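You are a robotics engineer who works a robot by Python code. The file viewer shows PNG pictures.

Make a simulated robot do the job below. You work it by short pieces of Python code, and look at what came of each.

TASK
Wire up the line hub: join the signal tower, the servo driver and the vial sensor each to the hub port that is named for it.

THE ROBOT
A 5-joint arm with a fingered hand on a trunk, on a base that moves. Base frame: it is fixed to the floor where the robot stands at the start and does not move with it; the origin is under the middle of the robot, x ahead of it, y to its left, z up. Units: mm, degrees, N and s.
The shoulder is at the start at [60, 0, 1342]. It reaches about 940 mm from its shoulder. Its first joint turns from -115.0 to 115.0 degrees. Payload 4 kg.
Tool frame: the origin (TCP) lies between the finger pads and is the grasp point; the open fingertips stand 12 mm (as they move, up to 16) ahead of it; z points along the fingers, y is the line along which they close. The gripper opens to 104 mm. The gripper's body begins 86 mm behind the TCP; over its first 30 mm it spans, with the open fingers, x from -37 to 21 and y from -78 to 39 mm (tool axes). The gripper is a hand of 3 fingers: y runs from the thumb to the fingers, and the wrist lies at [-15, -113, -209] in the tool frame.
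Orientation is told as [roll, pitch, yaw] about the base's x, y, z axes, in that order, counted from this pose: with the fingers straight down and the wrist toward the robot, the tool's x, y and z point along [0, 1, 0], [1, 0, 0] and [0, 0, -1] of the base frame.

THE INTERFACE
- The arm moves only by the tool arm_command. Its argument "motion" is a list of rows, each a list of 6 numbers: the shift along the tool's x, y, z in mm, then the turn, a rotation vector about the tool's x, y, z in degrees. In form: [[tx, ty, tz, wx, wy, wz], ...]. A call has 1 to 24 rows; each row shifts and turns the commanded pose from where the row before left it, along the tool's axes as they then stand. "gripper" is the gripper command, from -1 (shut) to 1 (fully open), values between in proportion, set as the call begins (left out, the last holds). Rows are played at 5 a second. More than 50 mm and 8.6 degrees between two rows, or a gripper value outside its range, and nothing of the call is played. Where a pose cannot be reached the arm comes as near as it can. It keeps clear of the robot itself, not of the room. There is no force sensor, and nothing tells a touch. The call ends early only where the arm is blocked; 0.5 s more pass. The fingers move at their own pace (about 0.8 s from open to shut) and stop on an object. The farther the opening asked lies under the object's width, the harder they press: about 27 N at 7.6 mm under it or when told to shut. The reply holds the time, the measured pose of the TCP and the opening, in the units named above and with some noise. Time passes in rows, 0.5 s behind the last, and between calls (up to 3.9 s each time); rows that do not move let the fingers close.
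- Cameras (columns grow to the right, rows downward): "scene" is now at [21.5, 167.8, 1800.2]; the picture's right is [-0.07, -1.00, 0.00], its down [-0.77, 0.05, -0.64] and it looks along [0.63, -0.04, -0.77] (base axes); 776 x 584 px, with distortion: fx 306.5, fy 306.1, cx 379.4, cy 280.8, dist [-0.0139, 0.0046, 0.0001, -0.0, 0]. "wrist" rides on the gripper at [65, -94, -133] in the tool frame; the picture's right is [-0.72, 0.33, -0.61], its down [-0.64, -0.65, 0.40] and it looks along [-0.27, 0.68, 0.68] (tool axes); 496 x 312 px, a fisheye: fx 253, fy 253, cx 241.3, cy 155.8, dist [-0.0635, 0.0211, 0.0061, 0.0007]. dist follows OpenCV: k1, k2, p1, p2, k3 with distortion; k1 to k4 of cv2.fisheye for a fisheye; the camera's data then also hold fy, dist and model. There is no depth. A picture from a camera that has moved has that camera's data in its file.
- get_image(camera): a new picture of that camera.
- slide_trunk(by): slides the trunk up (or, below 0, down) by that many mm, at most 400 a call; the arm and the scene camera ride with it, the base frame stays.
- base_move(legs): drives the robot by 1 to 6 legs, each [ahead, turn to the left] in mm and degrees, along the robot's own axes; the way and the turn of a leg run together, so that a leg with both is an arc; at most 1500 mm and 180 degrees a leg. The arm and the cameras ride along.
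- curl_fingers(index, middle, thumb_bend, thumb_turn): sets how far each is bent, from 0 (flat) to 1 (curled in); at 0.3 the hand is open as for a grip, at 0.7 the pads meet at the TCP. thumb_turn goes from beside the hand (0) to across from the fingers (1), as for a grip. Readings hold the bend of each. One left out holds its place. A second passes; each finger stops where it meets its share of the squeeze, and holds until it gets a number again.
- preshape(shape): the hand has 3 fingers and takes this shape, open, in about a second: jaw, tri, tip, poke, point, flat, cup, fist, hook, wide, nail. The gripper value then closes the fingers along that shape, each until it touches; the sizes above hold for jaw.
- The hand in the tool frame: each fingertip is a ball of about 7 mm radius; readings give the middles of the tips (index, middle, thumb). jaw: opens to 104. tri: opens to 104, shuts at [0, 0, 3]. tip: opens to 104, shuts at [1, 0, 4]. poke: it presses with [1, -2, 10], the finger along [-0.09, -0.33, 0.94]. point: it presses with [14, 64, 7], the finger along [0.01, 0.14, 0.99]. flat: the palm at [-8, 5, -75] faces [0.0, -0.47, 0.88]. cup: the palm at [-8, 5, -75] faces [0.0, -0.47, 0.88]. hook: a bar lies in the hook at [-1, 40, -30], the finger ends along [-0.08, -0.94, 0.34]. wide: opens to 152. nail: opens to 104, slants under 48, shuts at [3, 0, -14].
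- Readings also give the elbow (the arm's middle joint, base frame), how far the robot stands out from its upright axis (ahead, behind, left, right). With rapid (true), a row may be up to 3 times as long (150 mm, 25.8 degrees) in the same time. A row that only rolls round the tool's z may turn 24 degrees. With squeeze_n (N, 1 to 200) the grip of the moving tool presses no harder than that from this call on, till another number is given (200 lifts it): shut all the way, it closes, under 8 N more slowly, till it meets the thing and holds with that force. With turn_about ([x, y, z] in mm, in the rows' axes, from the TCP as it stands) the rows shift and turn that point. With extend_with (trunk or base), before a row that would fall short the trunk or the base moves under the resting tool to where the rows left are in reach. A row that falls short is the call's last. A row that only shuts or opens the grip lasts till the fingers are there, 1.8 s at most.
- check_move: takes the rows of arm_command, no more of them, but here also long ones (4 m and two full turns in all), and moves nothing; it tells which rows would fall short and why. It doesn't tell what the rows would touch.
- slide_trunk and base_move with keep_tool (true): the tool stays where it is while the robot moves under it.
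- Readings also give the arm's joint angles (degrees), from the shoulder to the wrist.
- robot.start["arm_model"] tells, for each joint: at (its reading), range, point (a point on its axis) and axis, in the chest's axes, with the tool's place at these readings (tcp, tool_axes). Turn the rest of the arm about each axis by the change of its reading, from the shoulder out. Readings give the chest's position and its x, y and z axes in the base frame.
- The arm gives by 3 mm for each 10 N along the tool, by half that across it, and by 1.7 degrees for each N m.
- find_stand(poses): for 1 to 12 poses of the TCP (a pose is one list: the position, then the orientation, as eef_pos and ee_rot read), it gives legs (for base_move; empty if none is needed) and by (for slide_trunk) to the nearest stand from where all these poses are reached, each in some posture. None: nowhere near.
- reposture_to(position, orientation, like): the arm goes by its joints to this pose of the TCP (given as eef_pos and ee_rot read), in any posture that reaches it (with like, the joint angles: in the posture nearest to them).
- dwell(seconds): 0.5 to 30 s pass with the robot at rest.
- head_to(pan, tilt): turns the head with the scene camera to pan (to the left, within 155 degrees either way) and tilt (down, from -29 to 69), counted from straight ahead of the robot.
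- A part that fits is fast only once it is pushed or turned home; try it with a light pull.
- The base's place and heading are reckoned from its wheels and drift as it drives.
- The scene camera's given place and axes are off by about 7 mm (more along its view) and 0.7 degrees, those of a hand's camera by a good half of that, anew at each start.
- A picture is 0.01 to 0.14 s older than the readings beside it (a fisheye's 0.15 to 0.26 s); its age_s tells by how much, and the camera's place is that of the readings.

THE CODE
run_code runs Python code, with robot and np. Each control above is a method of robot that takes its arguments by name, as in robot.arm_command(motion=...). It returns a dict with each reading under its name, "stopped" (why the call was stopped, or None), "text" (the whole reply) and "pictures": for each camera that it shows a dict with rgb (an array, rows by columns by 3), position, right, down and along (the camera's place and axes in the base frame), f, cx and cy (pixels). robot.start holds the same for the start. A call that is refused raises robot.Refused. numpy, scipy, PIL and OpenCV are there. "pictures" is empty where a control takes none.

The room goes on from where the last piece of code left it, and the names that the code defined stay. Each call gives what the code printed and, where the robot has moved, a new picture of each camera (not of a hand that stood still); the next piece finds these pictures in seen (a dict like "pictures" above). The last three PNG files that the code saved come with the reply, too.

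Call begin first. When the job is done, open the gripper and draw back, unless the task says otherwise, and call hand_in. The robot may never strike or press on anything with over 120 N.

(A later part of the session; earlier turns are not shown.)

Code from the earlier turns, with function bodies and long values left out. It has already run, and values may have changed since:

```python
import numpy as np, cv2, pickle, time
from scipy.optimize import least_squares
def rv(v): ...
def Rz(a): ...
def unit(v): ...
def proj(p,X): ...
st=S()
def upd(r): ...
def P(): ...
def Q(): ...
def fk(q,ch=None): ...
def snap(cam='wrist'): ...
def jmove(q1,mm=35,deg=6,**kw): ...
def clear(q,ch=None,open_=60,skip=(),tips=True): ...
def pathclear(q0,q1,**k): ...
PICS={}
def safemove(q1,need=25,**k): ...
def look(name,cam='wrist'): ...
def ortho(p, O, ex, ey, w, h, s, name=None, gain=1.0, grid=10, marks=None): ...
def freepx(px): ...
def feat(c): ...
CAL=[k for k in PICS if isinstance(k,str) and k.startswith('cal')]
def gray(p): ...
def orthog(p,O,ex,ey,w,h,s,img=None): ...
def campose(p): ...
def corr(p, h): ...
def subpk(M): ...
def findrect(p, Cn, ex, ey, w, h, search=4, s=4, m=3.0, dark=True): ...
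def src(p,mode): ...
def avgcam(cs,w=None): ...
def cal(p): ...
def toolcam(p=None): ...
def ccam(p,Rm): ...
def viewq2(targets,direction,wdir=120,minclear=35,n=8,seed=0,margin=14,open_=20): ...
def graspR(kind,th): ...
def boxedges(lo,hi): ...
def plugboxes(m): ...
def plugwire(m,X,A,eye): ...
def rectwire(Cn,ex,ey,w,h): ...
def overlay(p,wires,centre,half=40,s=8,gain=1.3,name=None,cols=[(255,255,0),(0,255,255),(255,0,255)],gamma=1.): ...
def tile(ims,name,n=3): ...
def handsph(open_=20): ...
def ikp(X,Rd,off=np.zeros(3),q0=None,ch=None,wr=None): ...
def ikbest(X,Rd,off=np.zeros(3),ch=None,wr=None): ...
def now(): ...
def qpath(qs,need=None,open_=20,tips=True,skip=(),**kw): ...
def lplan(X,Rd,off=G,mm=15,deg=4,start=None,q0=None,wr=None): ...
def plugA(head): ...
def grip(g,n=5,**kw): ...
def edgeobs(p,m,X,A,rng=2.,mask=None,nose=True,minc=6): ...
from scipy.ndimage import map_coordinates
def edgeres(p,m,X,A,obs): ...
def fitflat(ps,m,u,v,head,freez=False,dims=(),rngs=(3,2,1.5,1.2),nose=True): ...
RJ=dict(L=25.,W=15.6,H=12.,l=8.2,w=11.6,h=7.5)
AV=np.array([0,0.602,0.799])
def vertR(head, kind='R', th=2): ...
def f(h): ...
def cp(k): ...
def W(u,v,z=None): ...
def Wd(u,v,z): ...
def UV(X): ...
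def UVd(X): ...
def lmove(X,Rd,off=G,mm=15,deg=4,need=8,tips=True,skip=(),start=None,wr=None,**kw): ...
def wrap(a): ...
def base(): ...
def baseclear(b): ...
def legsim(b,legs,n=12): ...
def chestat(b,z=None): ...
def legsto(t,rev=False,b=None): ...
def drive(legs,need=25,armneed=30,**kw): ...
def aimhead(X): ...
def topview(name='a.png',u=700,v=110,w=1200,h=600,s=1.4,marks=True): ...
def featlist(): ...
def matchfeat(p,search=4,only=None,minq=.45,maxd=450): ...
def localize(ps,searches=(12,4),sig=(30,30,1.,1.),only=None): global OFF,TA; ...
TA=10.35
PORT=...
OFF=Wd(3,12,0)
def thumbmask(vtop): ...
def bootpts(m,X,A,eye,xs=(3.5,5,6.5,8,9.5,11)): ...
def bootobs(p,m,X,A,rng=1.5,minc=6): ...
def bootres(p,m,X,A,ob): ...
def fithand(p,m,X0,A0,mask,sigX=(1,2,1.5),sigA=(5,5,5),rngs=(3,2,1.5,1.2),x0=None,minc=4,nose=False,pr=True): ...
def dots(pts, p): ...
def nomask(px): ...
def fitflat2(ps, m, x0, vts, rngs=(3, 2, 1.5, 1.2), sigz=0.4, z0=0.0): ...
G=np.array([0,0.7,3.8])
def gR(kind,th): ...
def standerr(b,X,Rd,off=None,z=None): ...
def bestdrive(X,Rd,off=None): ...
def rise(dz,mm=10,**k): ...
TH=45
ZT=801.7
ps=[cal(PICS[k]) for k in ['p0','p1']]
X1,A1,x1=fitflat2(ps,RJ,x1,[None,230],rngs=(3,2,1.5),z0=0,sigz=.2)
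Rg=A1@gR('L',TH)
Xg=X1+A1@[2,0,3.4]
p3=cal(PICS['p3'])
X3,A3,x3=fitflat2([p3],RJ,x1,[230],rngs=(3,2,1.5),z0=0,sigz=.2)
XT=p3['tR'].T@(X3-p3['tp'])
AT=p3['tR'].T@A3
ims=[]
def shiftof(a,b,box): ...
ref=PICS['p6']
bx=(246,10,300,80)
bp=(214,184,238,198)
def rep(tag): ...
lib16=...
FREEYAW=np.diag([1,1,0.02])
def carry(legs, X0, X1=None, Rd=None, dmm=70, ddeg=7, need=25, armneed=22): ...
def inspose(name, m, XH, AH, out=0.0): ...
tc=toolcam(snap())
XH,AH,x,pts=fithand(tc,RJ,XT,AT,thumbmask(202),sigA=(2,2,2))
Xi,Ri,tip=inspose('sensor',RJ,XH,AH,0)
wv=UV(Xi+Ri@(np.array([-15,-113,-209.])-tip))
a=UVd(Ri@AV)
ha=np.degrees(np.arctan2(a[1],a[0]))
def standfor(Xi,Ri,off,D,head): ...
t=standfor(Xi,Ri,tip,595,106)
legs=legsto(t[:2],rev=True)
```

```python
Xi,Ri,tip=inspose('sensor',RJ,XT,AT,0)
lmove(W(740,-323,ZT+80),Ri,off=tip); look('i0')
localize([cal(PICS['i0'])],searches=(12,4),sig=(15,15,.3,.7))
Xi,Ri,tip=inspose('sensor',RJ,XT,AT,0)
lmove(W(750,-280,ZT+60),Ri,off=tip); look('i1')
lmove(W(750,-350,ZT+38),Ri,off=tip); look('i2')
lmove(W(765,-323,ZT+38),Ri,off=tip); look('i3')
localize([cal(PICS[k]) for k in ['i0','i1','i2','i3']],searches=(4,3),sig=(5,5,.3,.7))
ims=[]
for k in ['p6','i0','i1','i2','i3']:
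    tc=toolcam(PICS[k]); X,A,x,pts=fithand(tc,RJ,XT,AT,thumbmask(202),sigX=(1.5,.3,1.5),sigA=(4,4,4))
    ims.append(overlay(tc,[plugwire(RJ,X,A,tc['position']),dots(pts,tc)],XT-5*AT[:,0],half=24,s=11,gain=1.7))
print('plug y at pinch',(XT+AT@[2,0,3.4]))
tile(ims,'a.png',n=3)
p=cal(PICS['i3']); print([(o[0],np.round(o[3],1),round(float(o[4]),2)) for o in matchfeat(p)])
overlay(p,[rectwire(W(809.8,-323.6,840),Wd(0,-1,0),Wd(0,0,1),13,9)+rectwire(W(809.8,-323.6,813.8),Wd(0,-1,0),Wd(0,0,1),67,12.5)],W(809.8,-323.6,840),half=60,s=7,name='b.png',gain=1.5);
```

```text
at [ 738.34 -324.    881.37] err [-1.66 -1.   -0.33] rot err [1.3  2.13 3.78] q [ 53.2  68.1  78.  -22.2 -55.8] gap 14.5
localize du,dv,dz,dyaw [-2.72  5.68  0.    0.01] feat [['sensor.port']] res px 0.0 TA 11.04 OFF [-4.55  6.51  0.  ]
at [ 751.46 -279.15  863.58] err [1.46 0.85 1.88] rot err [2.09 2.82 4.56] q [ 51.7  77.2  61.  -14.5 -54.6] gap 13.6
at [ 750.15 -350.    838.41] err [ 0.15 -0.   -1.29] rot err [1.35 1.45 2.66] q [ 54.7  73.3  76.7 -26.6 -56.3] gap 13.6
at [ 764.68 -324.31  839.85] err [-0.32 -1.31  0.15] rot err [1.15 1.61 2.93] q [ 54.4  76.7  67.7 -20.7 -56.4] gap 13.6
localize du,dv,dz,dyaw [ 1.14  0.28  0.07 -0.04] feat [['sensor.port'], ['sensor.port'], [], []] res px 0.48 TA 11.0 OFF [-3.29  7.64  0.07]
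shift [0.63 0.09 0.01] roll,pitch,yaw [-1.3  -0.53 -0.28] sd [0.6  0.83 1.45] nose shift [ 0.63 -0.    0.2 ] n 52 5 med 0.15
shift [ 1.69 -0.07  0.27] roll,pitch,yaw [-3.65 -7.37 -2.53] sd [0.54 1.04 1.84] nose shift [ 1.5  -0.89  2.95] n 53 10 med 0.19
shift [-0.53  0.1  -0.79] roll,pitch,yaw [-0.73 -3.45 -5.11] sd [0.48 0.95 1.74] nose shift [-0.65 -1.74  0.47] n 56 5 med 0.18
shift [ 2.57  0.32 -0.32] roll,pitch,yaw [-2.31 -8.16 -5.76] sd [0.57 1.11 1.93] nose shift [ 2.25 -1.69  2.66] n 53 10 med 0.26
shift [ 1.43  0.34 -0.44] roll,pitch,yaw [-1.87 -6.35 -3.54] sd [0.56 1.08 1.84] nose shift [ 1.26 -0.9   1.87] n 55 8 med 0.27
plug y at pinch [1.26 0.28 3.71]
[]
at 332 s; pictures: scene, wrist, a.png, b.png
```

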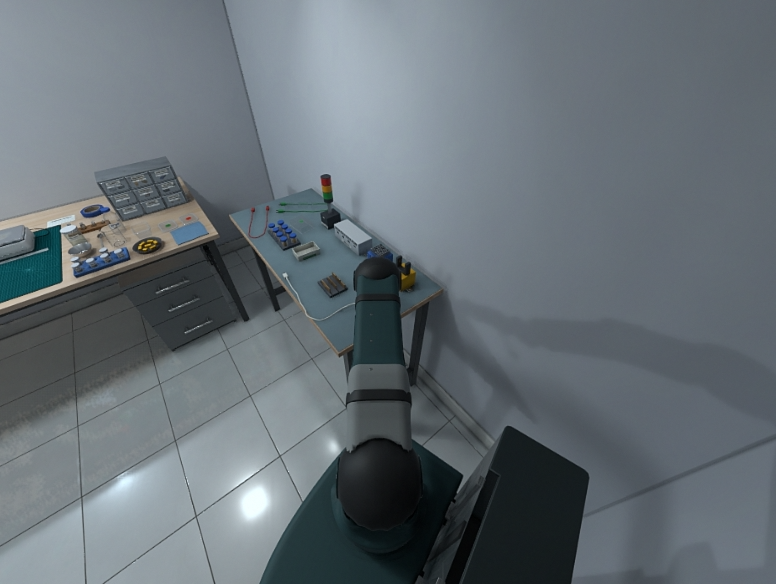

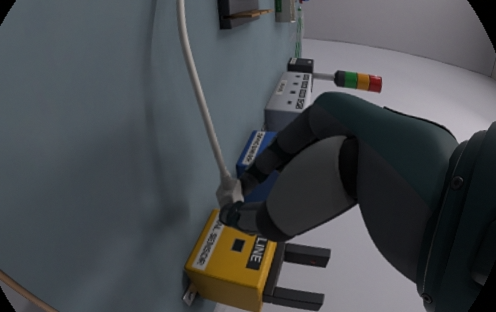

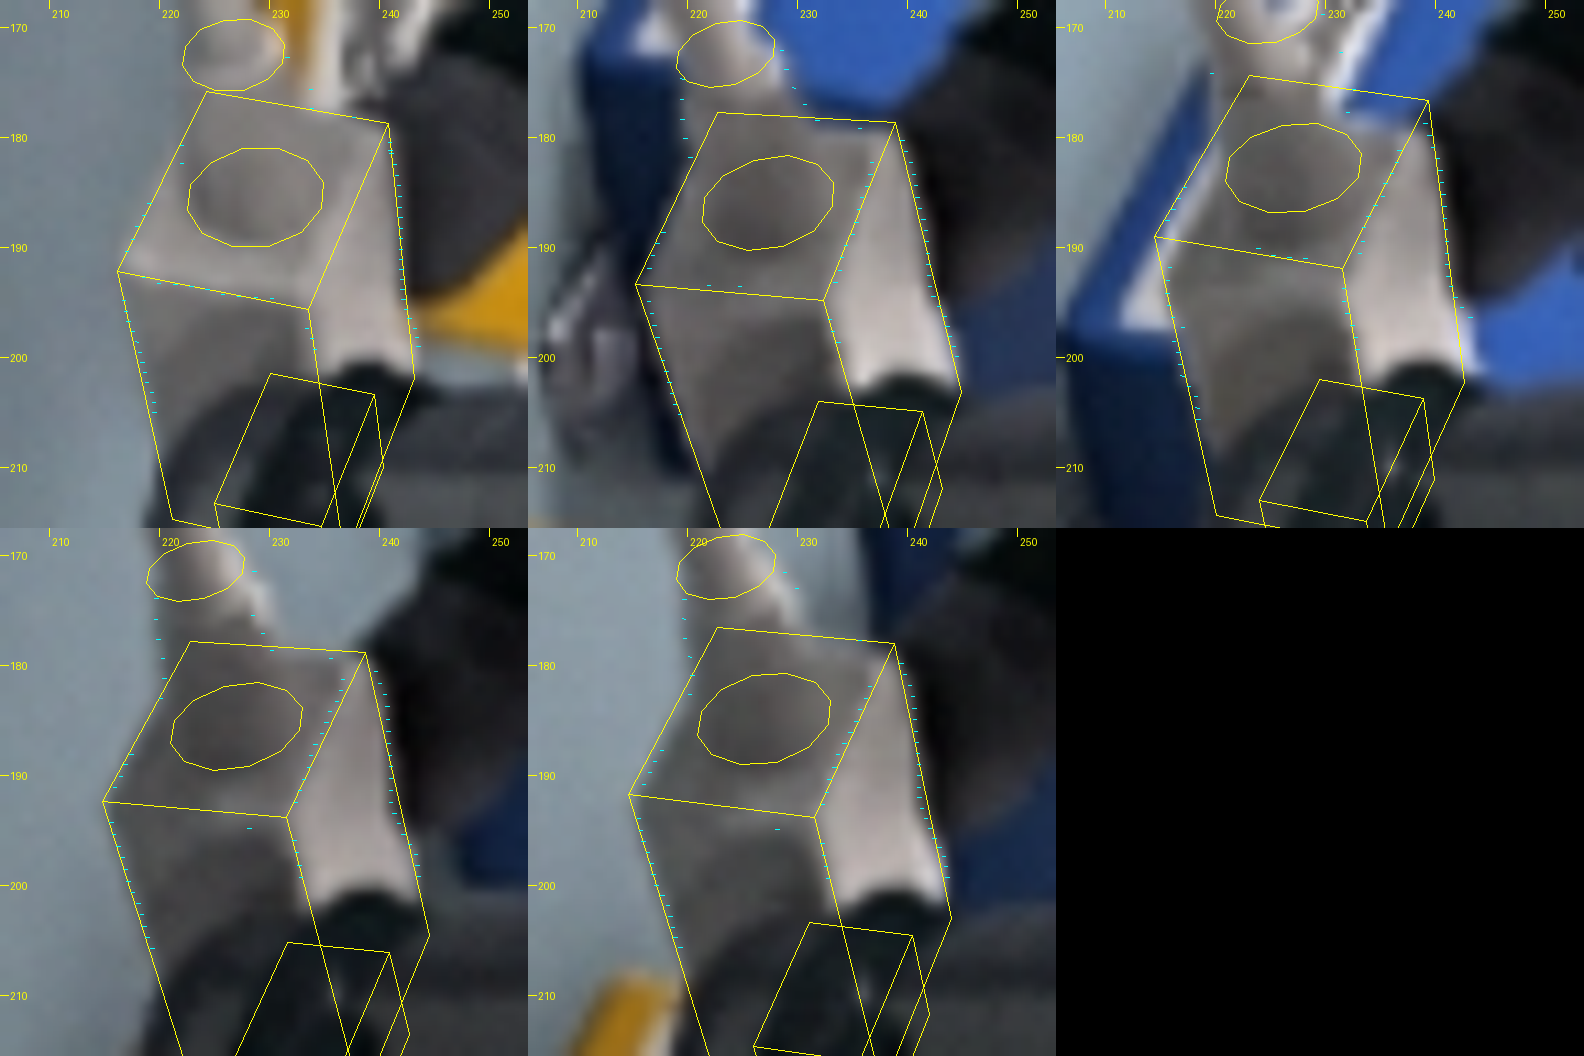

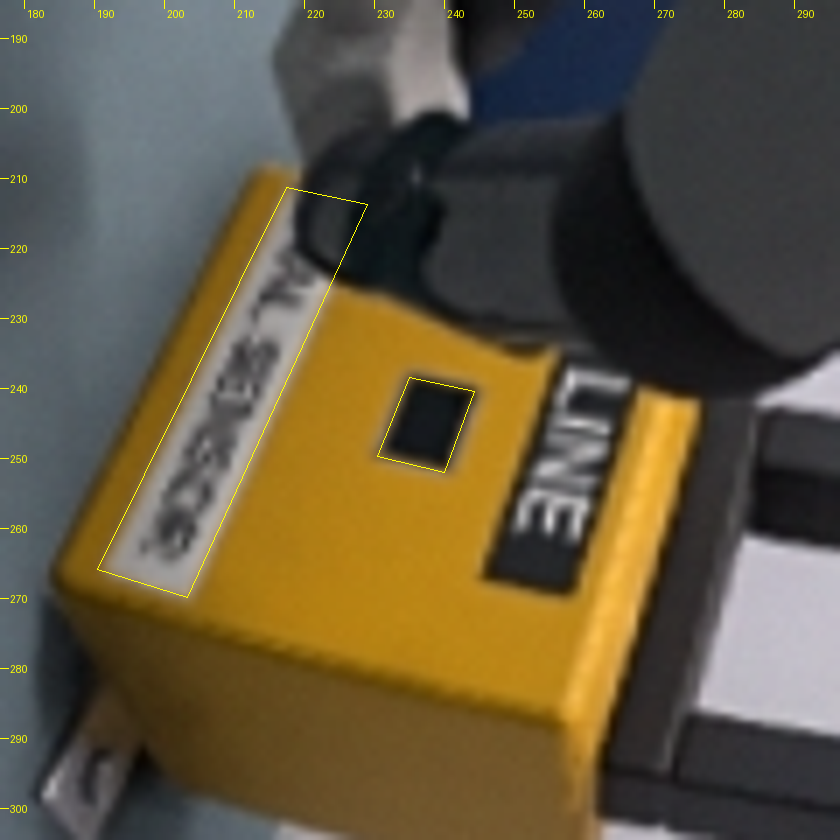

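```python
Rl=plugA(0)@AT.T
lmove(W(745,-323,ZT+16),Rl,off=XT,wr=FREEYAW,tips=False,mm=8)
look('j0')
lmove(W(745,-323,ZT+8.5),Rl,off=XT,wr=FREEYAW,tips=False,mm=2); look('j1')
lmove(W(745,-323,ZT+6.5),Rl,off=XT,wr=FREEYAW,tips=False,mm=1); look('j2'); print(st.r['fingertips'])
tile([overlay(toolcam(PICS[k]),[plugwire(RJ,XT,AT,toolcam()['position'])],G,half=34,s=8,gain=1.7) for k in ['p5','p6','i3','j0','j1','j2']],'a.png',n=3)
```

```text
at [ 745.5  -322.28  817.7 ] err [ 0.5   0.72 -0.  ] rot err [-0.28  0.02  4.53] q [ 54.3  80.9  63.1 -20.2 -59. ] gap 13.6
at [ 744.86 -322.45  809.96] err [-0.14  0.55 -0.24] rot err [ 0.21 -0.29  4.5 ] q [ 54.3  82.1  62.4 -21.2 -58.9] gap 13.2
at [ 745.33 -322.83  807.34] err [ 0.33  0.17 -0.86] rot err [-0.2   0.05  4.55] q [ 54.3  82.4  61.8 -20.4 -58.9] gap 13.9
[[-0.3, 13.6, 3.4], [-7.5, -1.8, -58.6], [0.5, -11.9, 2.3]]
at 336 s; pictures: scene, wrist, a.png
```

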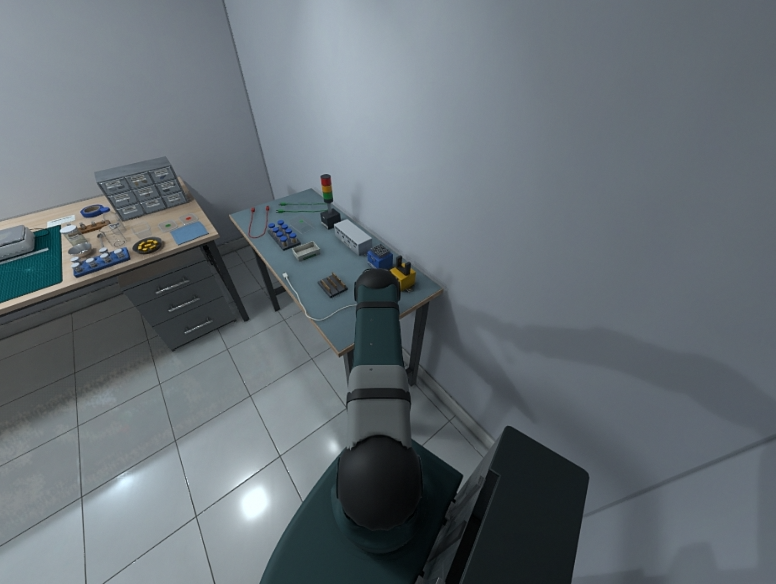

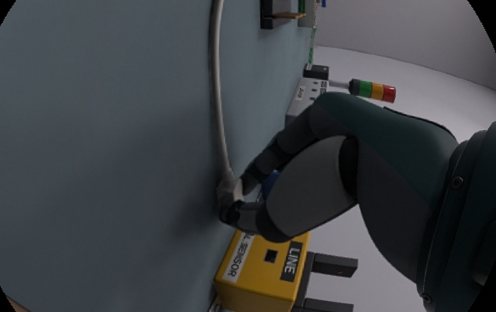

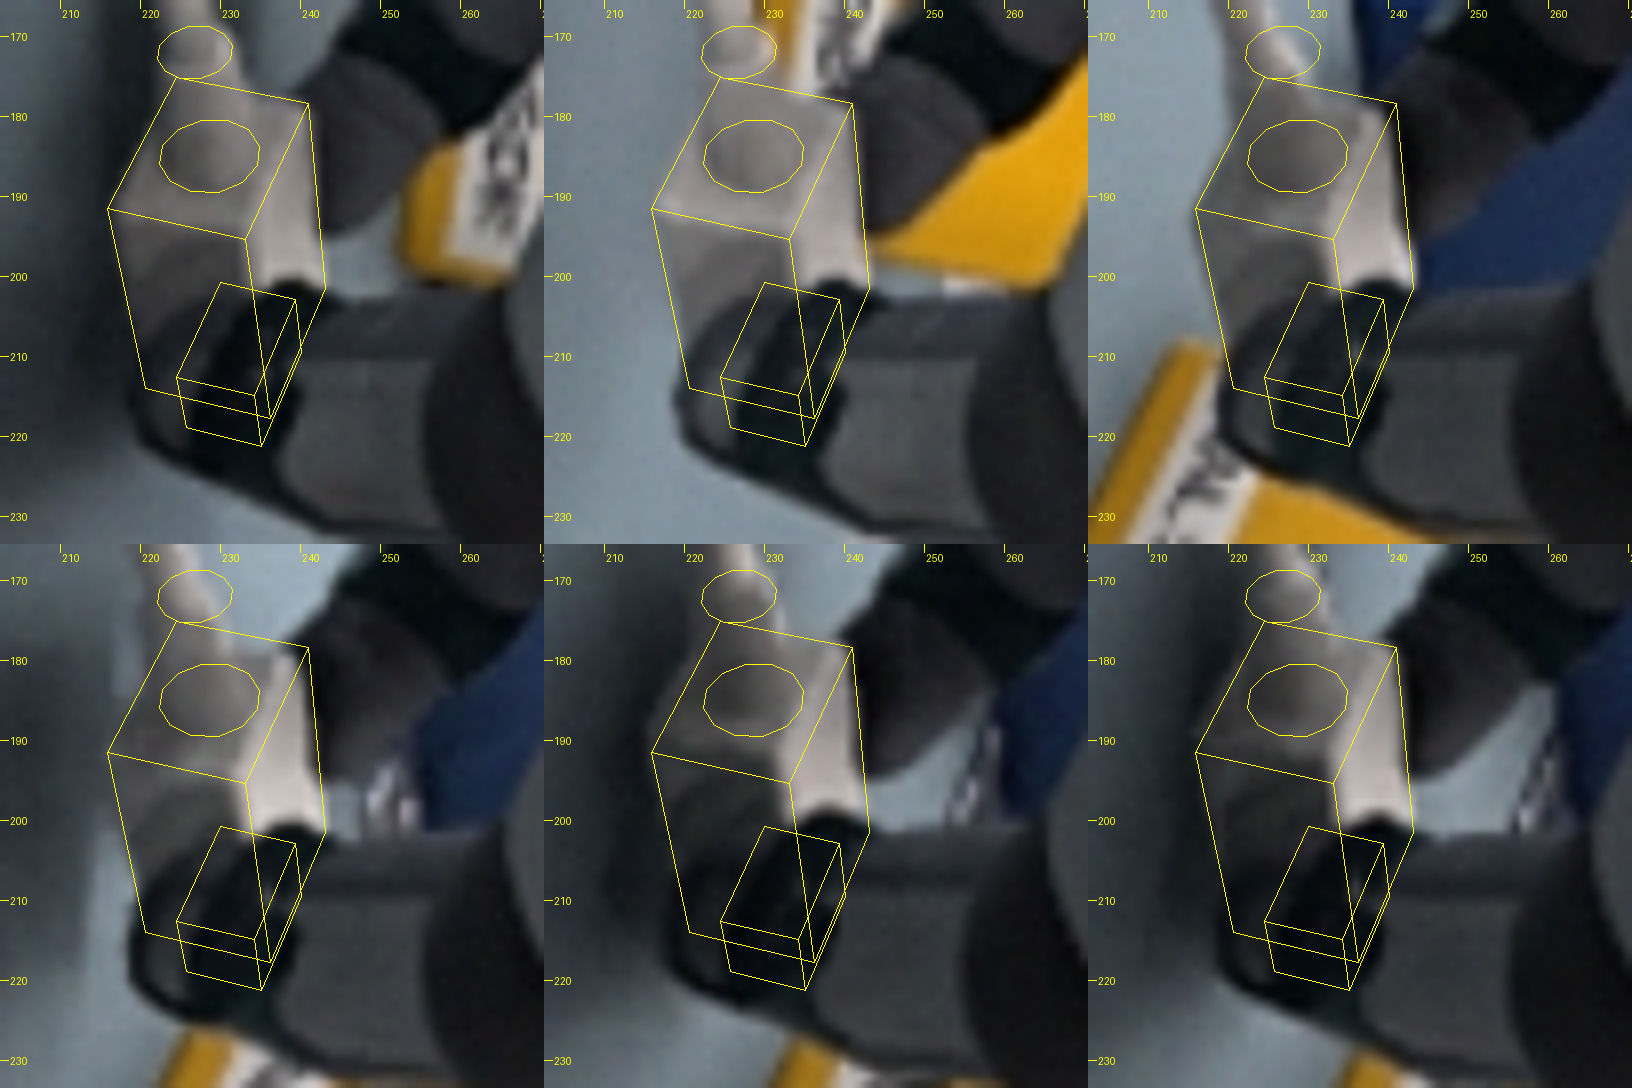

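```python
lib17 = r'''
DIM=dict(pw=13.3,ph=9.3,uw=13.3,uh=5.9,lw=41.5,lh=11.6,lz=19.1,nh=12.4,nz=-26.2,tower=63.,servo=76.,sensor=67.,hub=80.)
def rects(PORT_=None,D=None):
    PORT_=PORT_ or PORT; D=D or DIM; out=[]
    for n,(u,v,w,h,nw) in PORT_.items():
        usb=h<7; out.append((n+'.port',u,v,840.,D['uw' if usb else 'pw'],D['uh' if usb else 'ph'],True))
        if n!='tower': out.append((n+'.lab',u,v,840+D['lz'],D['lw'],D['lh'],True))
        if nw: out.append((n+'.name',u,v,840+D['nz'],D[n],D['nh'],False))
    a,b=PORT_['hUPLINK'],PORT_['hTOWER']; out.append(('hub.name',(a[0]+b[0])/2,(a[1]+b[1])/2,840+D['nz'],D['hub'],D['nh'],False))
    return out
def rectpt(r,side,t):
    n,u,v,z,w,h,dark=r; a,b=[(t,.5),(t,-.5),(.5,t),(-.5,t)][side]; return np.array([u,v+a*w,z+b*h])
def Wv(a): return np.array(a)@Rz(TA).T+OFF
def faceobs(p,shift=np.zeros(3),rng=1.5,only=None,skip=(),maxd=420,mask=None):
    rgb=p['rgb'].astype(np.float32); I={True:cv2.GaussianBlur(rgb.max(2),(0,0),.4),False:cv2.GaussianBlur(rgb.min(2),(0,0),.4)}
    ts=np.arange(-rng,rng+.01,.125); out=[]
    for ri,r in enumerate(rects()):
        if (only and not any(r[0].startswith(o) for o in only)) or r[0] in skip: continue
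        d=Wv(r[1:4])-p['position']
        if UVd(unit(d))[0]<.33 or np.linalg.norm(d)>maxd or unit(d)@p['along']<.3: continue
        for side in range(4):
            L=r[4] if side<2 else r[5]; n=int(min(max((L-2.5)/1.3,2),14))
            for t in np.linspace(-.5+1.4/L,.5-1.4/L,n):
                s=rectpt(r,side,t); on=np.array([[0,0,1],[0,0,-1],[0,1,0],[0,-1,0.]][side])
                q=proj(p,Wv([s,rectpt(r,side,t+.01),s+on*.3])+shift); tg=unit(q[1]-q[0]); nn=np.array([-tg[1],tg[0]]); nn*=np.sign(nn@(q[2]-q[0]))
                if (mask or freepx)(q[0])[0]<2.5: continue
                pts=q[0]+ts[:,None]*nn; g=np.gradient(map_coordinates(I[r[6]],[pts[:,1],pts[:,0]],order=3,mode='nearest',prefilter=False))*8*(1 if r[6] else -1); i=g.argmax()
                if i in (0,len(ts)-1) or g[i]<7: continue
                o=ts[i]+.0625*(g[i-1]-g[i+1])/(g[i-1]-2*g[i]+g[i+1]-1e-9); out.append((ri,side,t,q[0]+o*nn,nn))
    return out
def faceres(p,ob,shift=np.zeros(3),RS=None):
    if not ob: return np.zeros(0)
    RS=RS or rects(); X=Wv([rectpt(RS[o[0]],o[1],o[2]) for o in ob])+shift
    return ((proj(p,X)-np.array([o[3] for o in ob]))*np.array([o[4] for o in ob])).sum(1)
def facefit(p,only,sig=.5,rngs=(3,1.5,1.2),skip=(),pr=True,s0=None):
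    # where the device stands against the map, as seen in this picture (table axes, mm)
    x=np.zeros(3) if s0 is None else np.array(s0,float)
    for rg in rngs:
        ob=faceobs(p,Wd(*x),rg,only,skip)
        s=least_squares(lambda x:np.r_[faceres(p,ob,Wd(*x))/.2/np.sqrt(max(len(ob)/12,1)),x/sig],x,loss='soft_l1'); x=s.x
    res=faceres(p,ob,Wd(*x))
    if pr: print('face shift',x,'n',len(ob),'med',np.median(np.abs(res)).round(2) if len(ob) else None)
    return x,ob
def localize2(ps,rngs=(4,2.5,1.5),sig=(10,10,.3,.7),only=None,skip=()):
    global TA,OFF
    TA0,OFF0=TA,OFF.copy(); piv=UV(np.mean([p['position'] for p in ps],axis=0)); piv[0]=809; P0=W(*piv); n=len(ps)
    def setx(x):
        global TA,OFF
        TA=TA0+x[3]; OFF=np.zeros(3); OFF=P0+Rz(TA0)@x[:3]-W(*piv)
    x=np.zeros(4+6*n); cams=lambda x:[corr(p,x[4+6*i:10+6*i]) for i,p in enumerate(ps)]
    for rg in rngs:
        setx(x); ob=[faceobs(c,rng=rg,only=only,skip=skip) for c in cams(x)]
        def f(x):
            setx(x); RS=rects(); return np.r_[np.concatenate([faceres(c,o,RS=RS)/.2/np.sqrt(max(len(o)/20,1)) for c,o in zip(cams(x),ob)]),x[:4]/sig,x[4:]/np.tile([.3,.3,.3,.07,.07,.07],n)]
        s=least_squares(f,x,loss='soft_l1'); x=s.x
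    setx(x); sd=np.sqrt(np.diag(np.linalg.inv(s.jac.T@s.jac)))[:4]
    print('localize2 du,dv,dz,dyaw',x[:4],'sd',sd,'n',[len(o) for o in ob],'med',[round(float(np.median(np.abs(faceres(c,o)))),2) for c,o in zip(cams(x),ob) if o],'TA',round(TA,2),'OFF',OFF)
    return x
'''
open('lib17.py','w').write(lib17); exec(lib17)
sav=(TA,OFF.copy()); TA=10.35; OFF=np.zeros(3)
ks=CAL+['b','c','w1a','w1b']; ps=[cp(k) for k in ks]
dk=list(DIM); pk=['tower','servo','sensor']
x=np.r_[[DIM[k] for k in dk],np.ravel([PORT[k][:2] for k in pk]),PORT['hSENSOR'][:2],0,np.zeros(6*len(ps))]; nd=len(dk)
def un(x):
    D=dict(zip(dk,x[:nd])); Pp=dict(PORT)
    for i,k in enumerate(pk): Pp[k]=(x[nd+2*i],x[nd+2*i+1])+PORT[k][2:]
    for i,k in enumerate(['hSENSOR','hUPLINK','hTOWER','hSERVO']): Pp[k]=(x[nd+6],x[nd+7]-48*i)+PORT[k][2:]
    return D,Pp,[corr(p,x[nd+9+6*i:nd+15+6*i]) for i,p in enumerate(ps)]
for rg in (3,1.5,1.2):
    DIM,PORT,cs=un(x); ob=[faceobs(c,np.array([0,0,x[nd+8]]),rng=rg) for c in cs]
    def f(x):
        D,Pp,cs=un(x); RS=rects(Pp,D)
        return np.r_[np.concatenate([faceres(c,o,np.array([0,0,x[nd+8]]),RS)/.2/np.sqrt(max(len(o)/20,1)) for c,o in zip(cs,ob)]),x[nd+9:]/np.tile([.3,.3,.3,.07,.07,.07],len(ps))]
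    s=least_squares(f,x,loss='soft_l1',max_nfev=8); x=s.x
DIM,PORT,cs=un(x); print({k:round(float(v),2) for k,v in DIM.items()}); print({k:np.round(v[:2],2) for k,v in PORT.items()},x[nd+8]); print([(len(o),round(float(np.median(np.abs(faceres(c,o)))),2)) for c,o in zip(cs,ob) if o])
TA,OFF=sav
localize2([cal(PICS[k]) for k in ['i0','i1','i2','i3','j0','j1']]);
```

```text
{'pw': 13.1, 'ph': 8.99, 'uw': 13.42, 'uh': 5.64, 'lw': 41.71, 'lh': 11.84, 'lz': 19.07, 'nh': 12.53, 'nz': -25.97, 'tower': 62.46, 'servo': 76.08, 'sensor': 67.88, 'hub': 80.07}
{'tower': array([808.61, 246.12]), 'hSENSOR': array([808.87, 113.05]), 'hUPLINK': array([808.87,  65.05]), 'hTOWER': array([808.87,  17.05]), 'hSERVO': array([808.87, -30.95]), 'servo': array([ 809.26, -173.68]), 'sensor': array([ 809.54, -323.11])} 0.06523026451544134
[(348, 0.1), (298, 0.13), (408, 0.11), (345, 0.12), (300, 0.11), (273, 0.07), (264, 0.1), (338, 0.1), (251, 0.12), (362, 0.1), (372, 0.1), (338, 0.11), (240, 0.06), (465, 0.09), (400, 0.1), (424, 0.11), (328, 0.11), (328, 0.11), (201, 0.1), (193, 0.13), (291, 0.08), (278, 0.08)]
localize2 du,dv,dz,dyaw [ 0.78 -0.06 -0.01  0.25] sd [0.34 0.21 0.17 0.07] n [137, 120, 38, 85, 74, 73] med [0.09, 0.09, 0.08, 0.09, 0.1, 0.09] TA 11.25 OFF [-3.69  3.91  0.06]
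at 336 s; pictures: none, as the robot has not moved
```

```python
rise(35,mm=8)
Xi,Ri,tip=inspose('sensor',RJ,XT,AT,-4)
s=bestdrive(Xi,Ri,tip); print(s)
p,Rm=now(); lmove(W(735,-345,ZT+55),Rm,off=G,wr=FREEYAW)
drive([[float(s[0]),0]],armneed=15)
Xi,Ri,tip=inspose('sensor',RJ,XT,AT,0)
lmove(W(750,-300,ZT+60),Ri,off=tip); look('i1')
lmove(W(760,-345,ZT+55),Ri,off=tip); look('i2')
localize2([cal(PICS[k]) for k in ['i1','i2']],rngs=(6,4,2.5,1.5),sig=(5,5,.2,.3))
Xi,Ri,tip=inspose('sensor',RJ,XT,AT,-4); print(bestdrive(Xi,Ri,tip),ikp(Xi,Ri,tip))
Rl=plugA(0)@AT.T
lmove(W(755,-323,ZT+14),Rl,off=XT,wr=FREEYAW,tips=False,mm=8); look('j0')
lmove(W(755,-323,ZT+5.8),Rl,off=XT,wr=FREEYAW,tips=False,mm=1.5); look('j1')
grip(-1,n=5,squeeze_n=24); look('j2')
lmove(W(745,-335,ZT+38),Rl,off=XT,tips=False,mm=8); look('j3')
tile([overlay(toolcam(PICS[k]),[plugwire(RJ,XT,AT,toolcam()['position'])],G,half=34,s=8,gain=1.7) for k in ['p6','i2','j0','j1','j2','j3']],'a.png',n=3)
```

```text
at [ 748.59 -323.45  846.45] err [ 0.77 -1.57 -0.21] rot err [-0.03 -0.03 -0.07] q [ 54.4  76.9  66.9 -20.  -59. ] gap 13.3
[ 22.71 598.18]
at [ 734.   -344.35  857.76] err [-1.    0.65  1.06] rot err [ 0.23  0.21 -0.31] q [ 54.5  72.   76.3 -24.6 -58.6] gap 13.3
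legs [[22.7, 0.0]] base clear 62 arm clear 44.7
base [ 281.96 -951.6   106.85] wanted [ 281.3  -944.84  107.05] None
at [ 750.57 -299.91  861.1 ] err [ 0.57  0.09 -0.6 ] rot err [1.15 1.62 3.12] q [ 54.   73.1  71.2 -20.6 -56.4] gap 13.3
at [ 759.82 -344.67  856.01] err [-0.18  0.33 -0.69] rot err [0.85 0.86 1.15] q [ 56.6  70.6  79.  -26.1 -57.4] gap 13.3
localize2 du,dv,dz,dyaw [ 0.57  0.27 -0.12 -0.01] sd [0.58 0.35 0.21 0.1 ] n [128, 84] med [0.1, 0.11] TA 11.24 OFF [-3.13  4.46 -0.05]
[ -1.84 597.7 ] (array([ 58.6 ,  79.91,  60.27, -16.61, -58.87]), np.float64(1.6995720509515477e-05), array([-0.03, -0.06, -0.09]))
at [ 754.59 -322.44  815.5 ] err [-0.41  0.56 -0.2 ] rot err [0.08 0.06 2.01] q [ 56.4  80.2  65.4 -22.  -58.7] gap 13.3
at [ 755.3  -322.38  807.62] err [0.3  0.62 0.12] rot err [0.03 0.06 2.06] q [ 56.4  81.5  64.2 -22.1 -58.7] gap 13.3
gap 12.7 tips [[1.0, 12.0, 3.2], [-7.5, -1.8, -58.6], [-0.2, -12.5, 3.8]] None
at [ 744.93 -335.43  840.97] err [-0.07 -0.43  1.27] rot err [0.55 0.41 1.57] q [ 56.5  74.3  73.9 -24.7 -58. ] gap 12.7
at 352 s; pictures: scene, wrist, a.png
```

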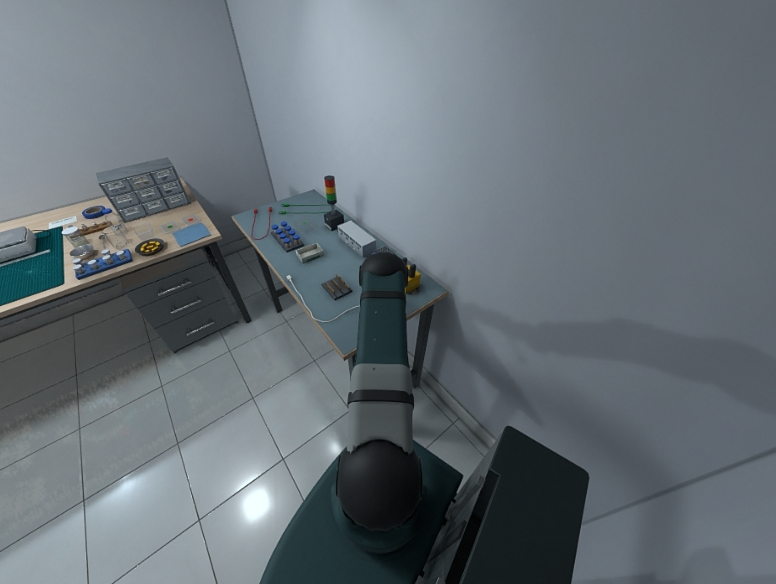

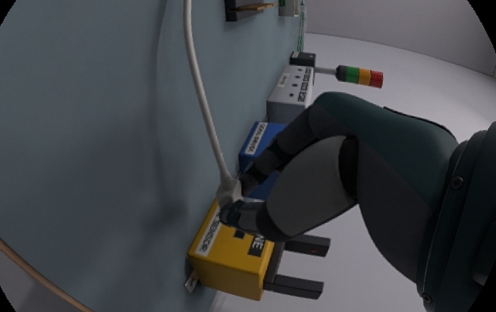

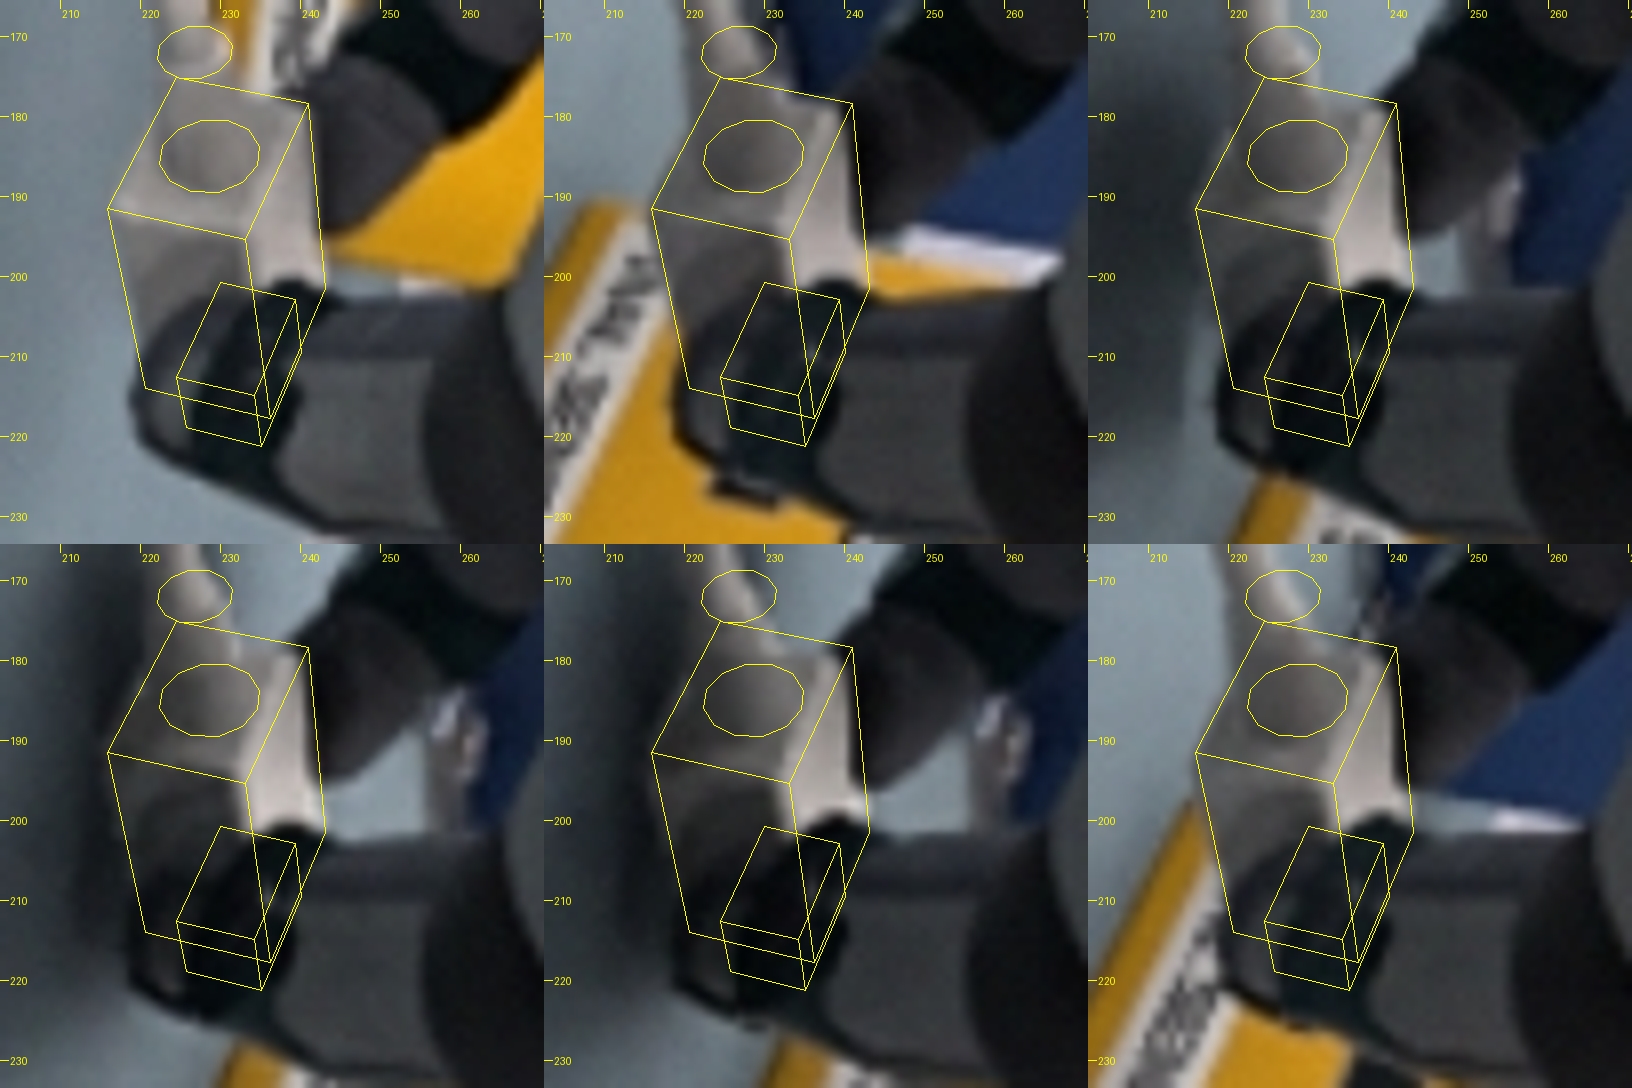

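```python
lib18 = r'''
def fitpivot(ps,m,Gt,Gp,A0,vt,sigX=.35,sigA=6,rngs=(3,2,1.5,1.2),x0=None,pr=True):
    x=np.zeros(6) if x0 is None else np.array(x0,float)
    def un(x):
        A=A0@rv(x[3:]); return Gt+A0@x[:3]-A@Gp,A
    ps=[toolcam(p) for p in ps]; k=np.sqrt(len(ps))
    for rg in rngs:
        ob=[edgeobs(p,m,*un(x),rng=rg,mask=thumbmask(vt),nose=False,minc=5) for p in ps]; bo=[bootobs(p,m,*un(x),rng=min(rg,2)) for p in ps]
        s=least_squares(lambda x:np.r_[np.concatenate([np.r_[edgeres(p,m,*un(x),o),bootres(p,m,*un(x),b)] for p,o,b in zip(ps,ob,bo)])/.3/k/1.5,x/np.r_[np.ones(3)*sigX,np.ones(3)*sigA]],x,loss='soft_l1',f_scale=.7); x=s.x
    X,A=un(x); tip=np.array([m['L']/2+m['l'],0,0])
    if pr: print('pivot',x[:3],'roll,pitch,yaw',x[3:],'nose shift',A0.T@(X+A@tip-Gt)-(tip-Gp),'n',[len(o)+len(b) for o,b in zip(ob,bo)])
    return X,A,x,[[o[3] for o in oo]+[o[1] for o in b] for oo,b in zip(ob,bo)]
'''
open('lib18.py','w').write(lib18); exec(lib18)
lmove(W(670,-360,ZT+30),Rl,off=XT,tips=False,mm=12); look('j4')
lmove(W(690,-390,ZT+22),Rl,off=XT,tips=False,mm=12); look('j5')
Gt=np.array([0.2,0.6,3.7]); Gp=AT.T@(Gt-XT); Gp[1]=0; print(Gp)
ims=[]
for k in ['p5','p6','i2','j2','j3','j4','j5']:
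    X,A,x,pts=fitpivot([PICS[k]],RJ,Gt,Gp,AT,201); tc=toolcam(PICS[k])
    if k!='p5': ims.append(overlay(tc,[plugwire(RJ,X,A,tc['position']),dots(pts[0],tc)],XT-5*AT[:,0],half=24,s=11,gain=1.7))
tile(ims,'a.png')
```

```text
at [ 669.88 -360.45  831.71] err [-0.12 -0.45  0.01] rot err [1.45 2.26 3.77] q [ 53.   69.1  90.3 -35.5 -55.6] gap 11.8
at [ 690.31 -391.21  823.31] err [ 0.31 -1.21 -0.39] rot err [1.09 1.06 1.55] q [ 55.9  69.8  91.9 -38.3 -57. ] gap 11.8
[2.72 0.   4.17]
pivot [ 0.14 -0.12 -0.15] roll,pitch,yaw [-1.28  1.23  0.64] nose shift [ 0.05 -0.02 -0.53] n [60]
pivot [0.01 0.02 0.07] roll,pitch,yaw [-2.8   0.21  1.16] nose shift [-0.01  0.18 -0.  ] n [53]
pivot [ 0.31 -0.04 -0.37] roll,pitch,yaw [-2.33 -4.74 -3.09] nose shift [ 0.56 -1.16  1.16] n [66]
pivot [-0.06 -0.06 -0.78] roll,pitch,yaw [-1.08 -2.48  0.54] nose shift [0.11 0.04 0.  ] n [62]
pivot [ 0.16 -0.09 -0.43] roll,pitch,yaw [-2.23 -4.48 -2.06] nose shift [ 0.42 -0.87  1.  ] n [59]
pivot [ 0.18  0.   -0.54] roll,pitch,yaw [-1.4  -4.11 -0.11] nose shift [ 0.43 -0.12  0.76] n [59]
pivot [ 0.08 -0.   -0.52] roll,pitch,yaw [-0.97 -4.41 -0.39] nose shift [ 0.34 -0.18  0.88] n [61]
at 356 s; pictures: scene, wrist, a.png
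```

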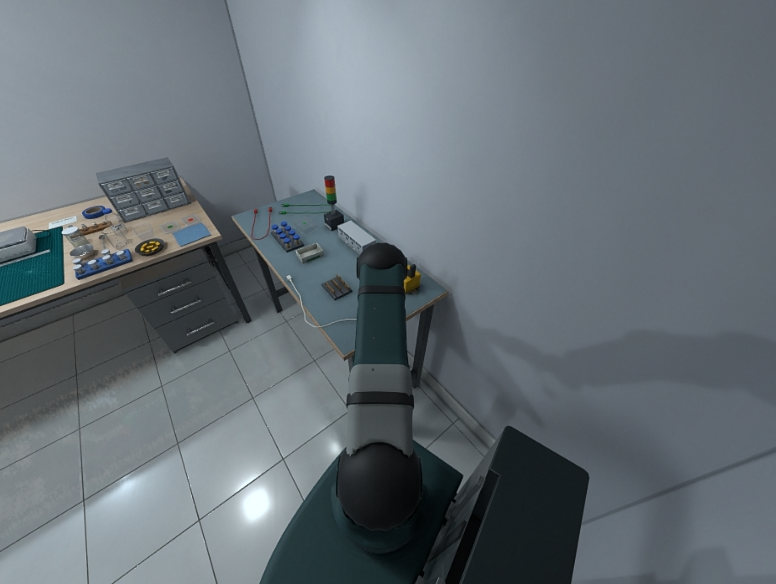

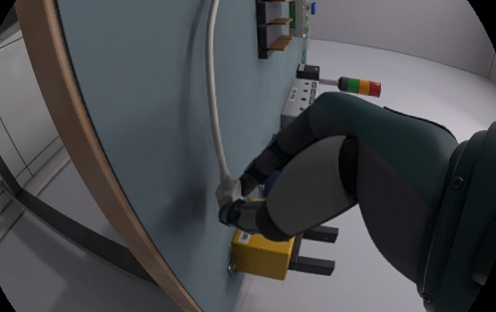

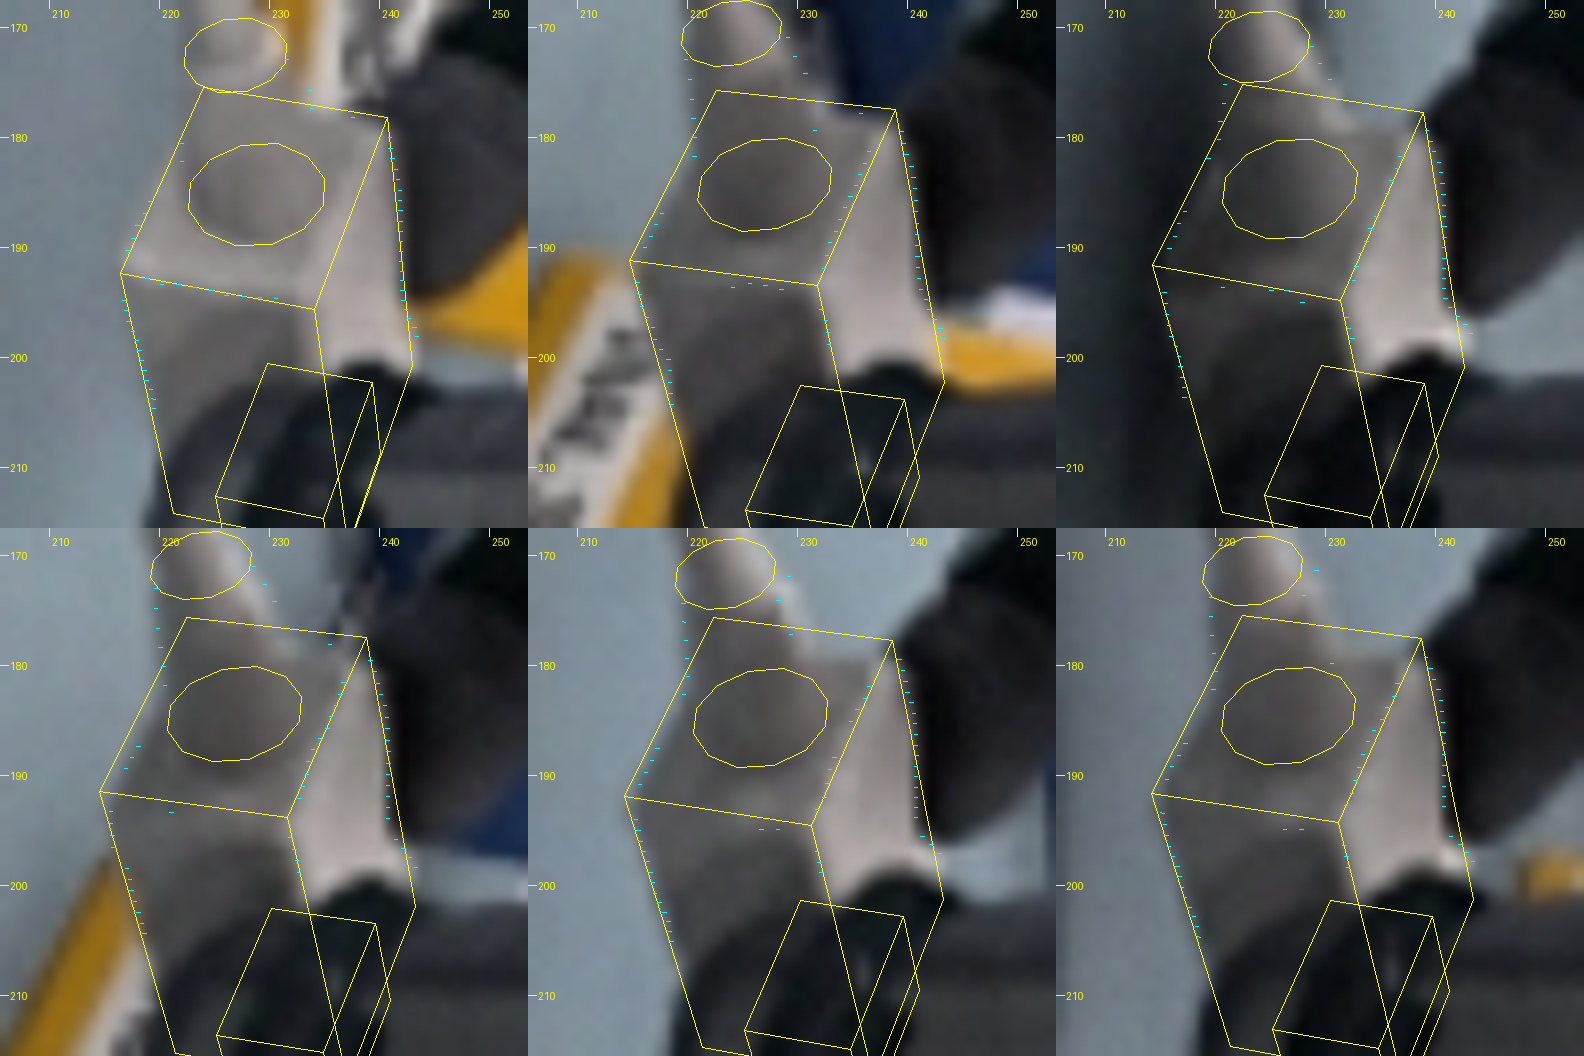

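```python
lib19 = r'''
def nudge(d,step=1.,off=None,rot=None,**kw):
    # small relative move of the point off, in table axes
    off=G if off is None else off; q=Q(); p,Rm=fk(q); X=p+Rm@off; d=Wd(*d); n=int(max(1,np.ceil(np.linalg.norm(d)/step))); qs=[q]
    e=np.zeros(3) if rot is None else Wd(*rot); n=int(max(n,np.ceil(np.linalg.norm(e)/1.5)))
    for i in range(1,n+1): qs.append(ikp(X+d*i/n,rv(e*i/n)@Rm,off,qs[-1])[0])
    return qpath(qs,**kw)
def only_of(name): return ['h'] if name[0]=='h' else [name]
def tipvs(name,tip,key=None,pr=True,s0=None):
    # nose tip against the socket's mouth: depth (in +), left, up
    p=cal(look(key or 'tmp')); x,ob=facefit(p,only_of(name),pr=False,sig=.45,s0=s0,skip=SKIP)
    e=UV(p['tp']+p['tR']@tip)-x-[PORT[name][0],PORT[name][1],840.]
    if pr: print('tip vs socket',e,'face shift',x,'n',len(ob),end=' ')
    return e,p
SKIP=()
def plugshift(ref,p,box=(221,181,238,198)):
    a=shiftof(ref,p,box); b=shiftof(ref,p,(226,206,250,224)); return a,b
def shiftof(a,b,box):
    x0,y0,x1,y1=box; A=gray(a); B=gray(b); M=cv2.matchTemplate(B[y0-7:y1+7,x0-7:x1+7],A[y0:y1,x0:x1],cv2.TM_CCOEFF_NORMED); k=subpk(M)
    return np.array([k[0]-7,k[1]-7]) if k else np.array([np.nan]*2)
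'''
open('lib19.py','w').write(lib19); exec(lib19)
AH=AT@rv([-1.2,-4.2,1.3]); XH=Gt+AT@[0.1,0,-.5]-AH@Gp
Xi,Ri,tip=inspose('sensor',RJ,XH,AH,0); print(ikp(Xi,Ri,tip))
lmove(Xi+Wd(-45,0,0),Ri,off=tip,tips=False); e,p=tipvs('sensor',tip,'k0'); print()
lmove(Xi+Wd(-14,0,0),Ri,off=tip,tips=False,mm=8); e,p=tipvs('sensor',tip,'k1'); print()
nudge(np.array([-5,0,0])-e,2,tip); e,p=tipvs('sensor',tip,'k2'); print(plugshift(PICS['k1'],p))
nudge(np.array([-2,0,0])-e,1,tip); e,p=tipvs('sensor',tip,'k3'); print(plugshift(PICS['k1'],p))
def facewire(name,x=np.zeros(3)):
    return sum([rectwire(Wv(np.array(r[1:4])+x),Wd(0,-1,0),Wd(0,0,1),r[4],r[5]) for r in rects() if r[0].startswith(only_of(name)[0])],[])
tile([overlay(cal(PICS[k]),[facewire('sensor'),plugwire(RJ,cal(PICS[k])['tp']+cal(PICS[k])['tR']@XH,cal(PICS[k])['tR']@AH,cal(PICS[k])['position'])],cal(PICS[k])['tp']+cal(PICS[k])['tR']@tip,half=50,s=7,gain=1.6) for k in ['k1','k3']],'a.png')
```

```text
(array([ 58.55,  79.31,  60.05, -13.94, -54.89]), np.float64(0.00017871607178344823), array([-0.37, -0.64, -0.98]))
at [ 764.23 -322.88  839.72] err [-0.32  0.23 -0.28] rot err [0.13 0.59 0.58] q [ 56.   75.   70.1 -19.4 -53.3] gap 11.7
tip vs socket [-44.8    0.2    0.61] face shift [-0.63  0.13 -0.62] n 59 
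at [ 795.36 -323.74  837.4 ] err [-0.19 -0.64 -2.6 ] rot err [-0.11 -0.27 -0.55] q [ 57.8  78.2  63.2 -16.  -54.3] gap 11.7
tip vs socket [-13.46  -0.5   -1.03] face shift [-0.23 -0.31 -1.29] n 36 
tip vs socket [-4.82  0.72 -0.12] face shift [ 0.03  0.   -0.57] n 39 (array([-0.42, -0.68]), array([-0.84, -0.53]))
tip vs socket [-3.39 -0.32  0.73] face shift [-0.09  0.25 -0.38] n 33 (array([-0.54, -0.84]), array([-0.95, -0.73]))
at 364 s; pictures: scene, wrist, a.png
```

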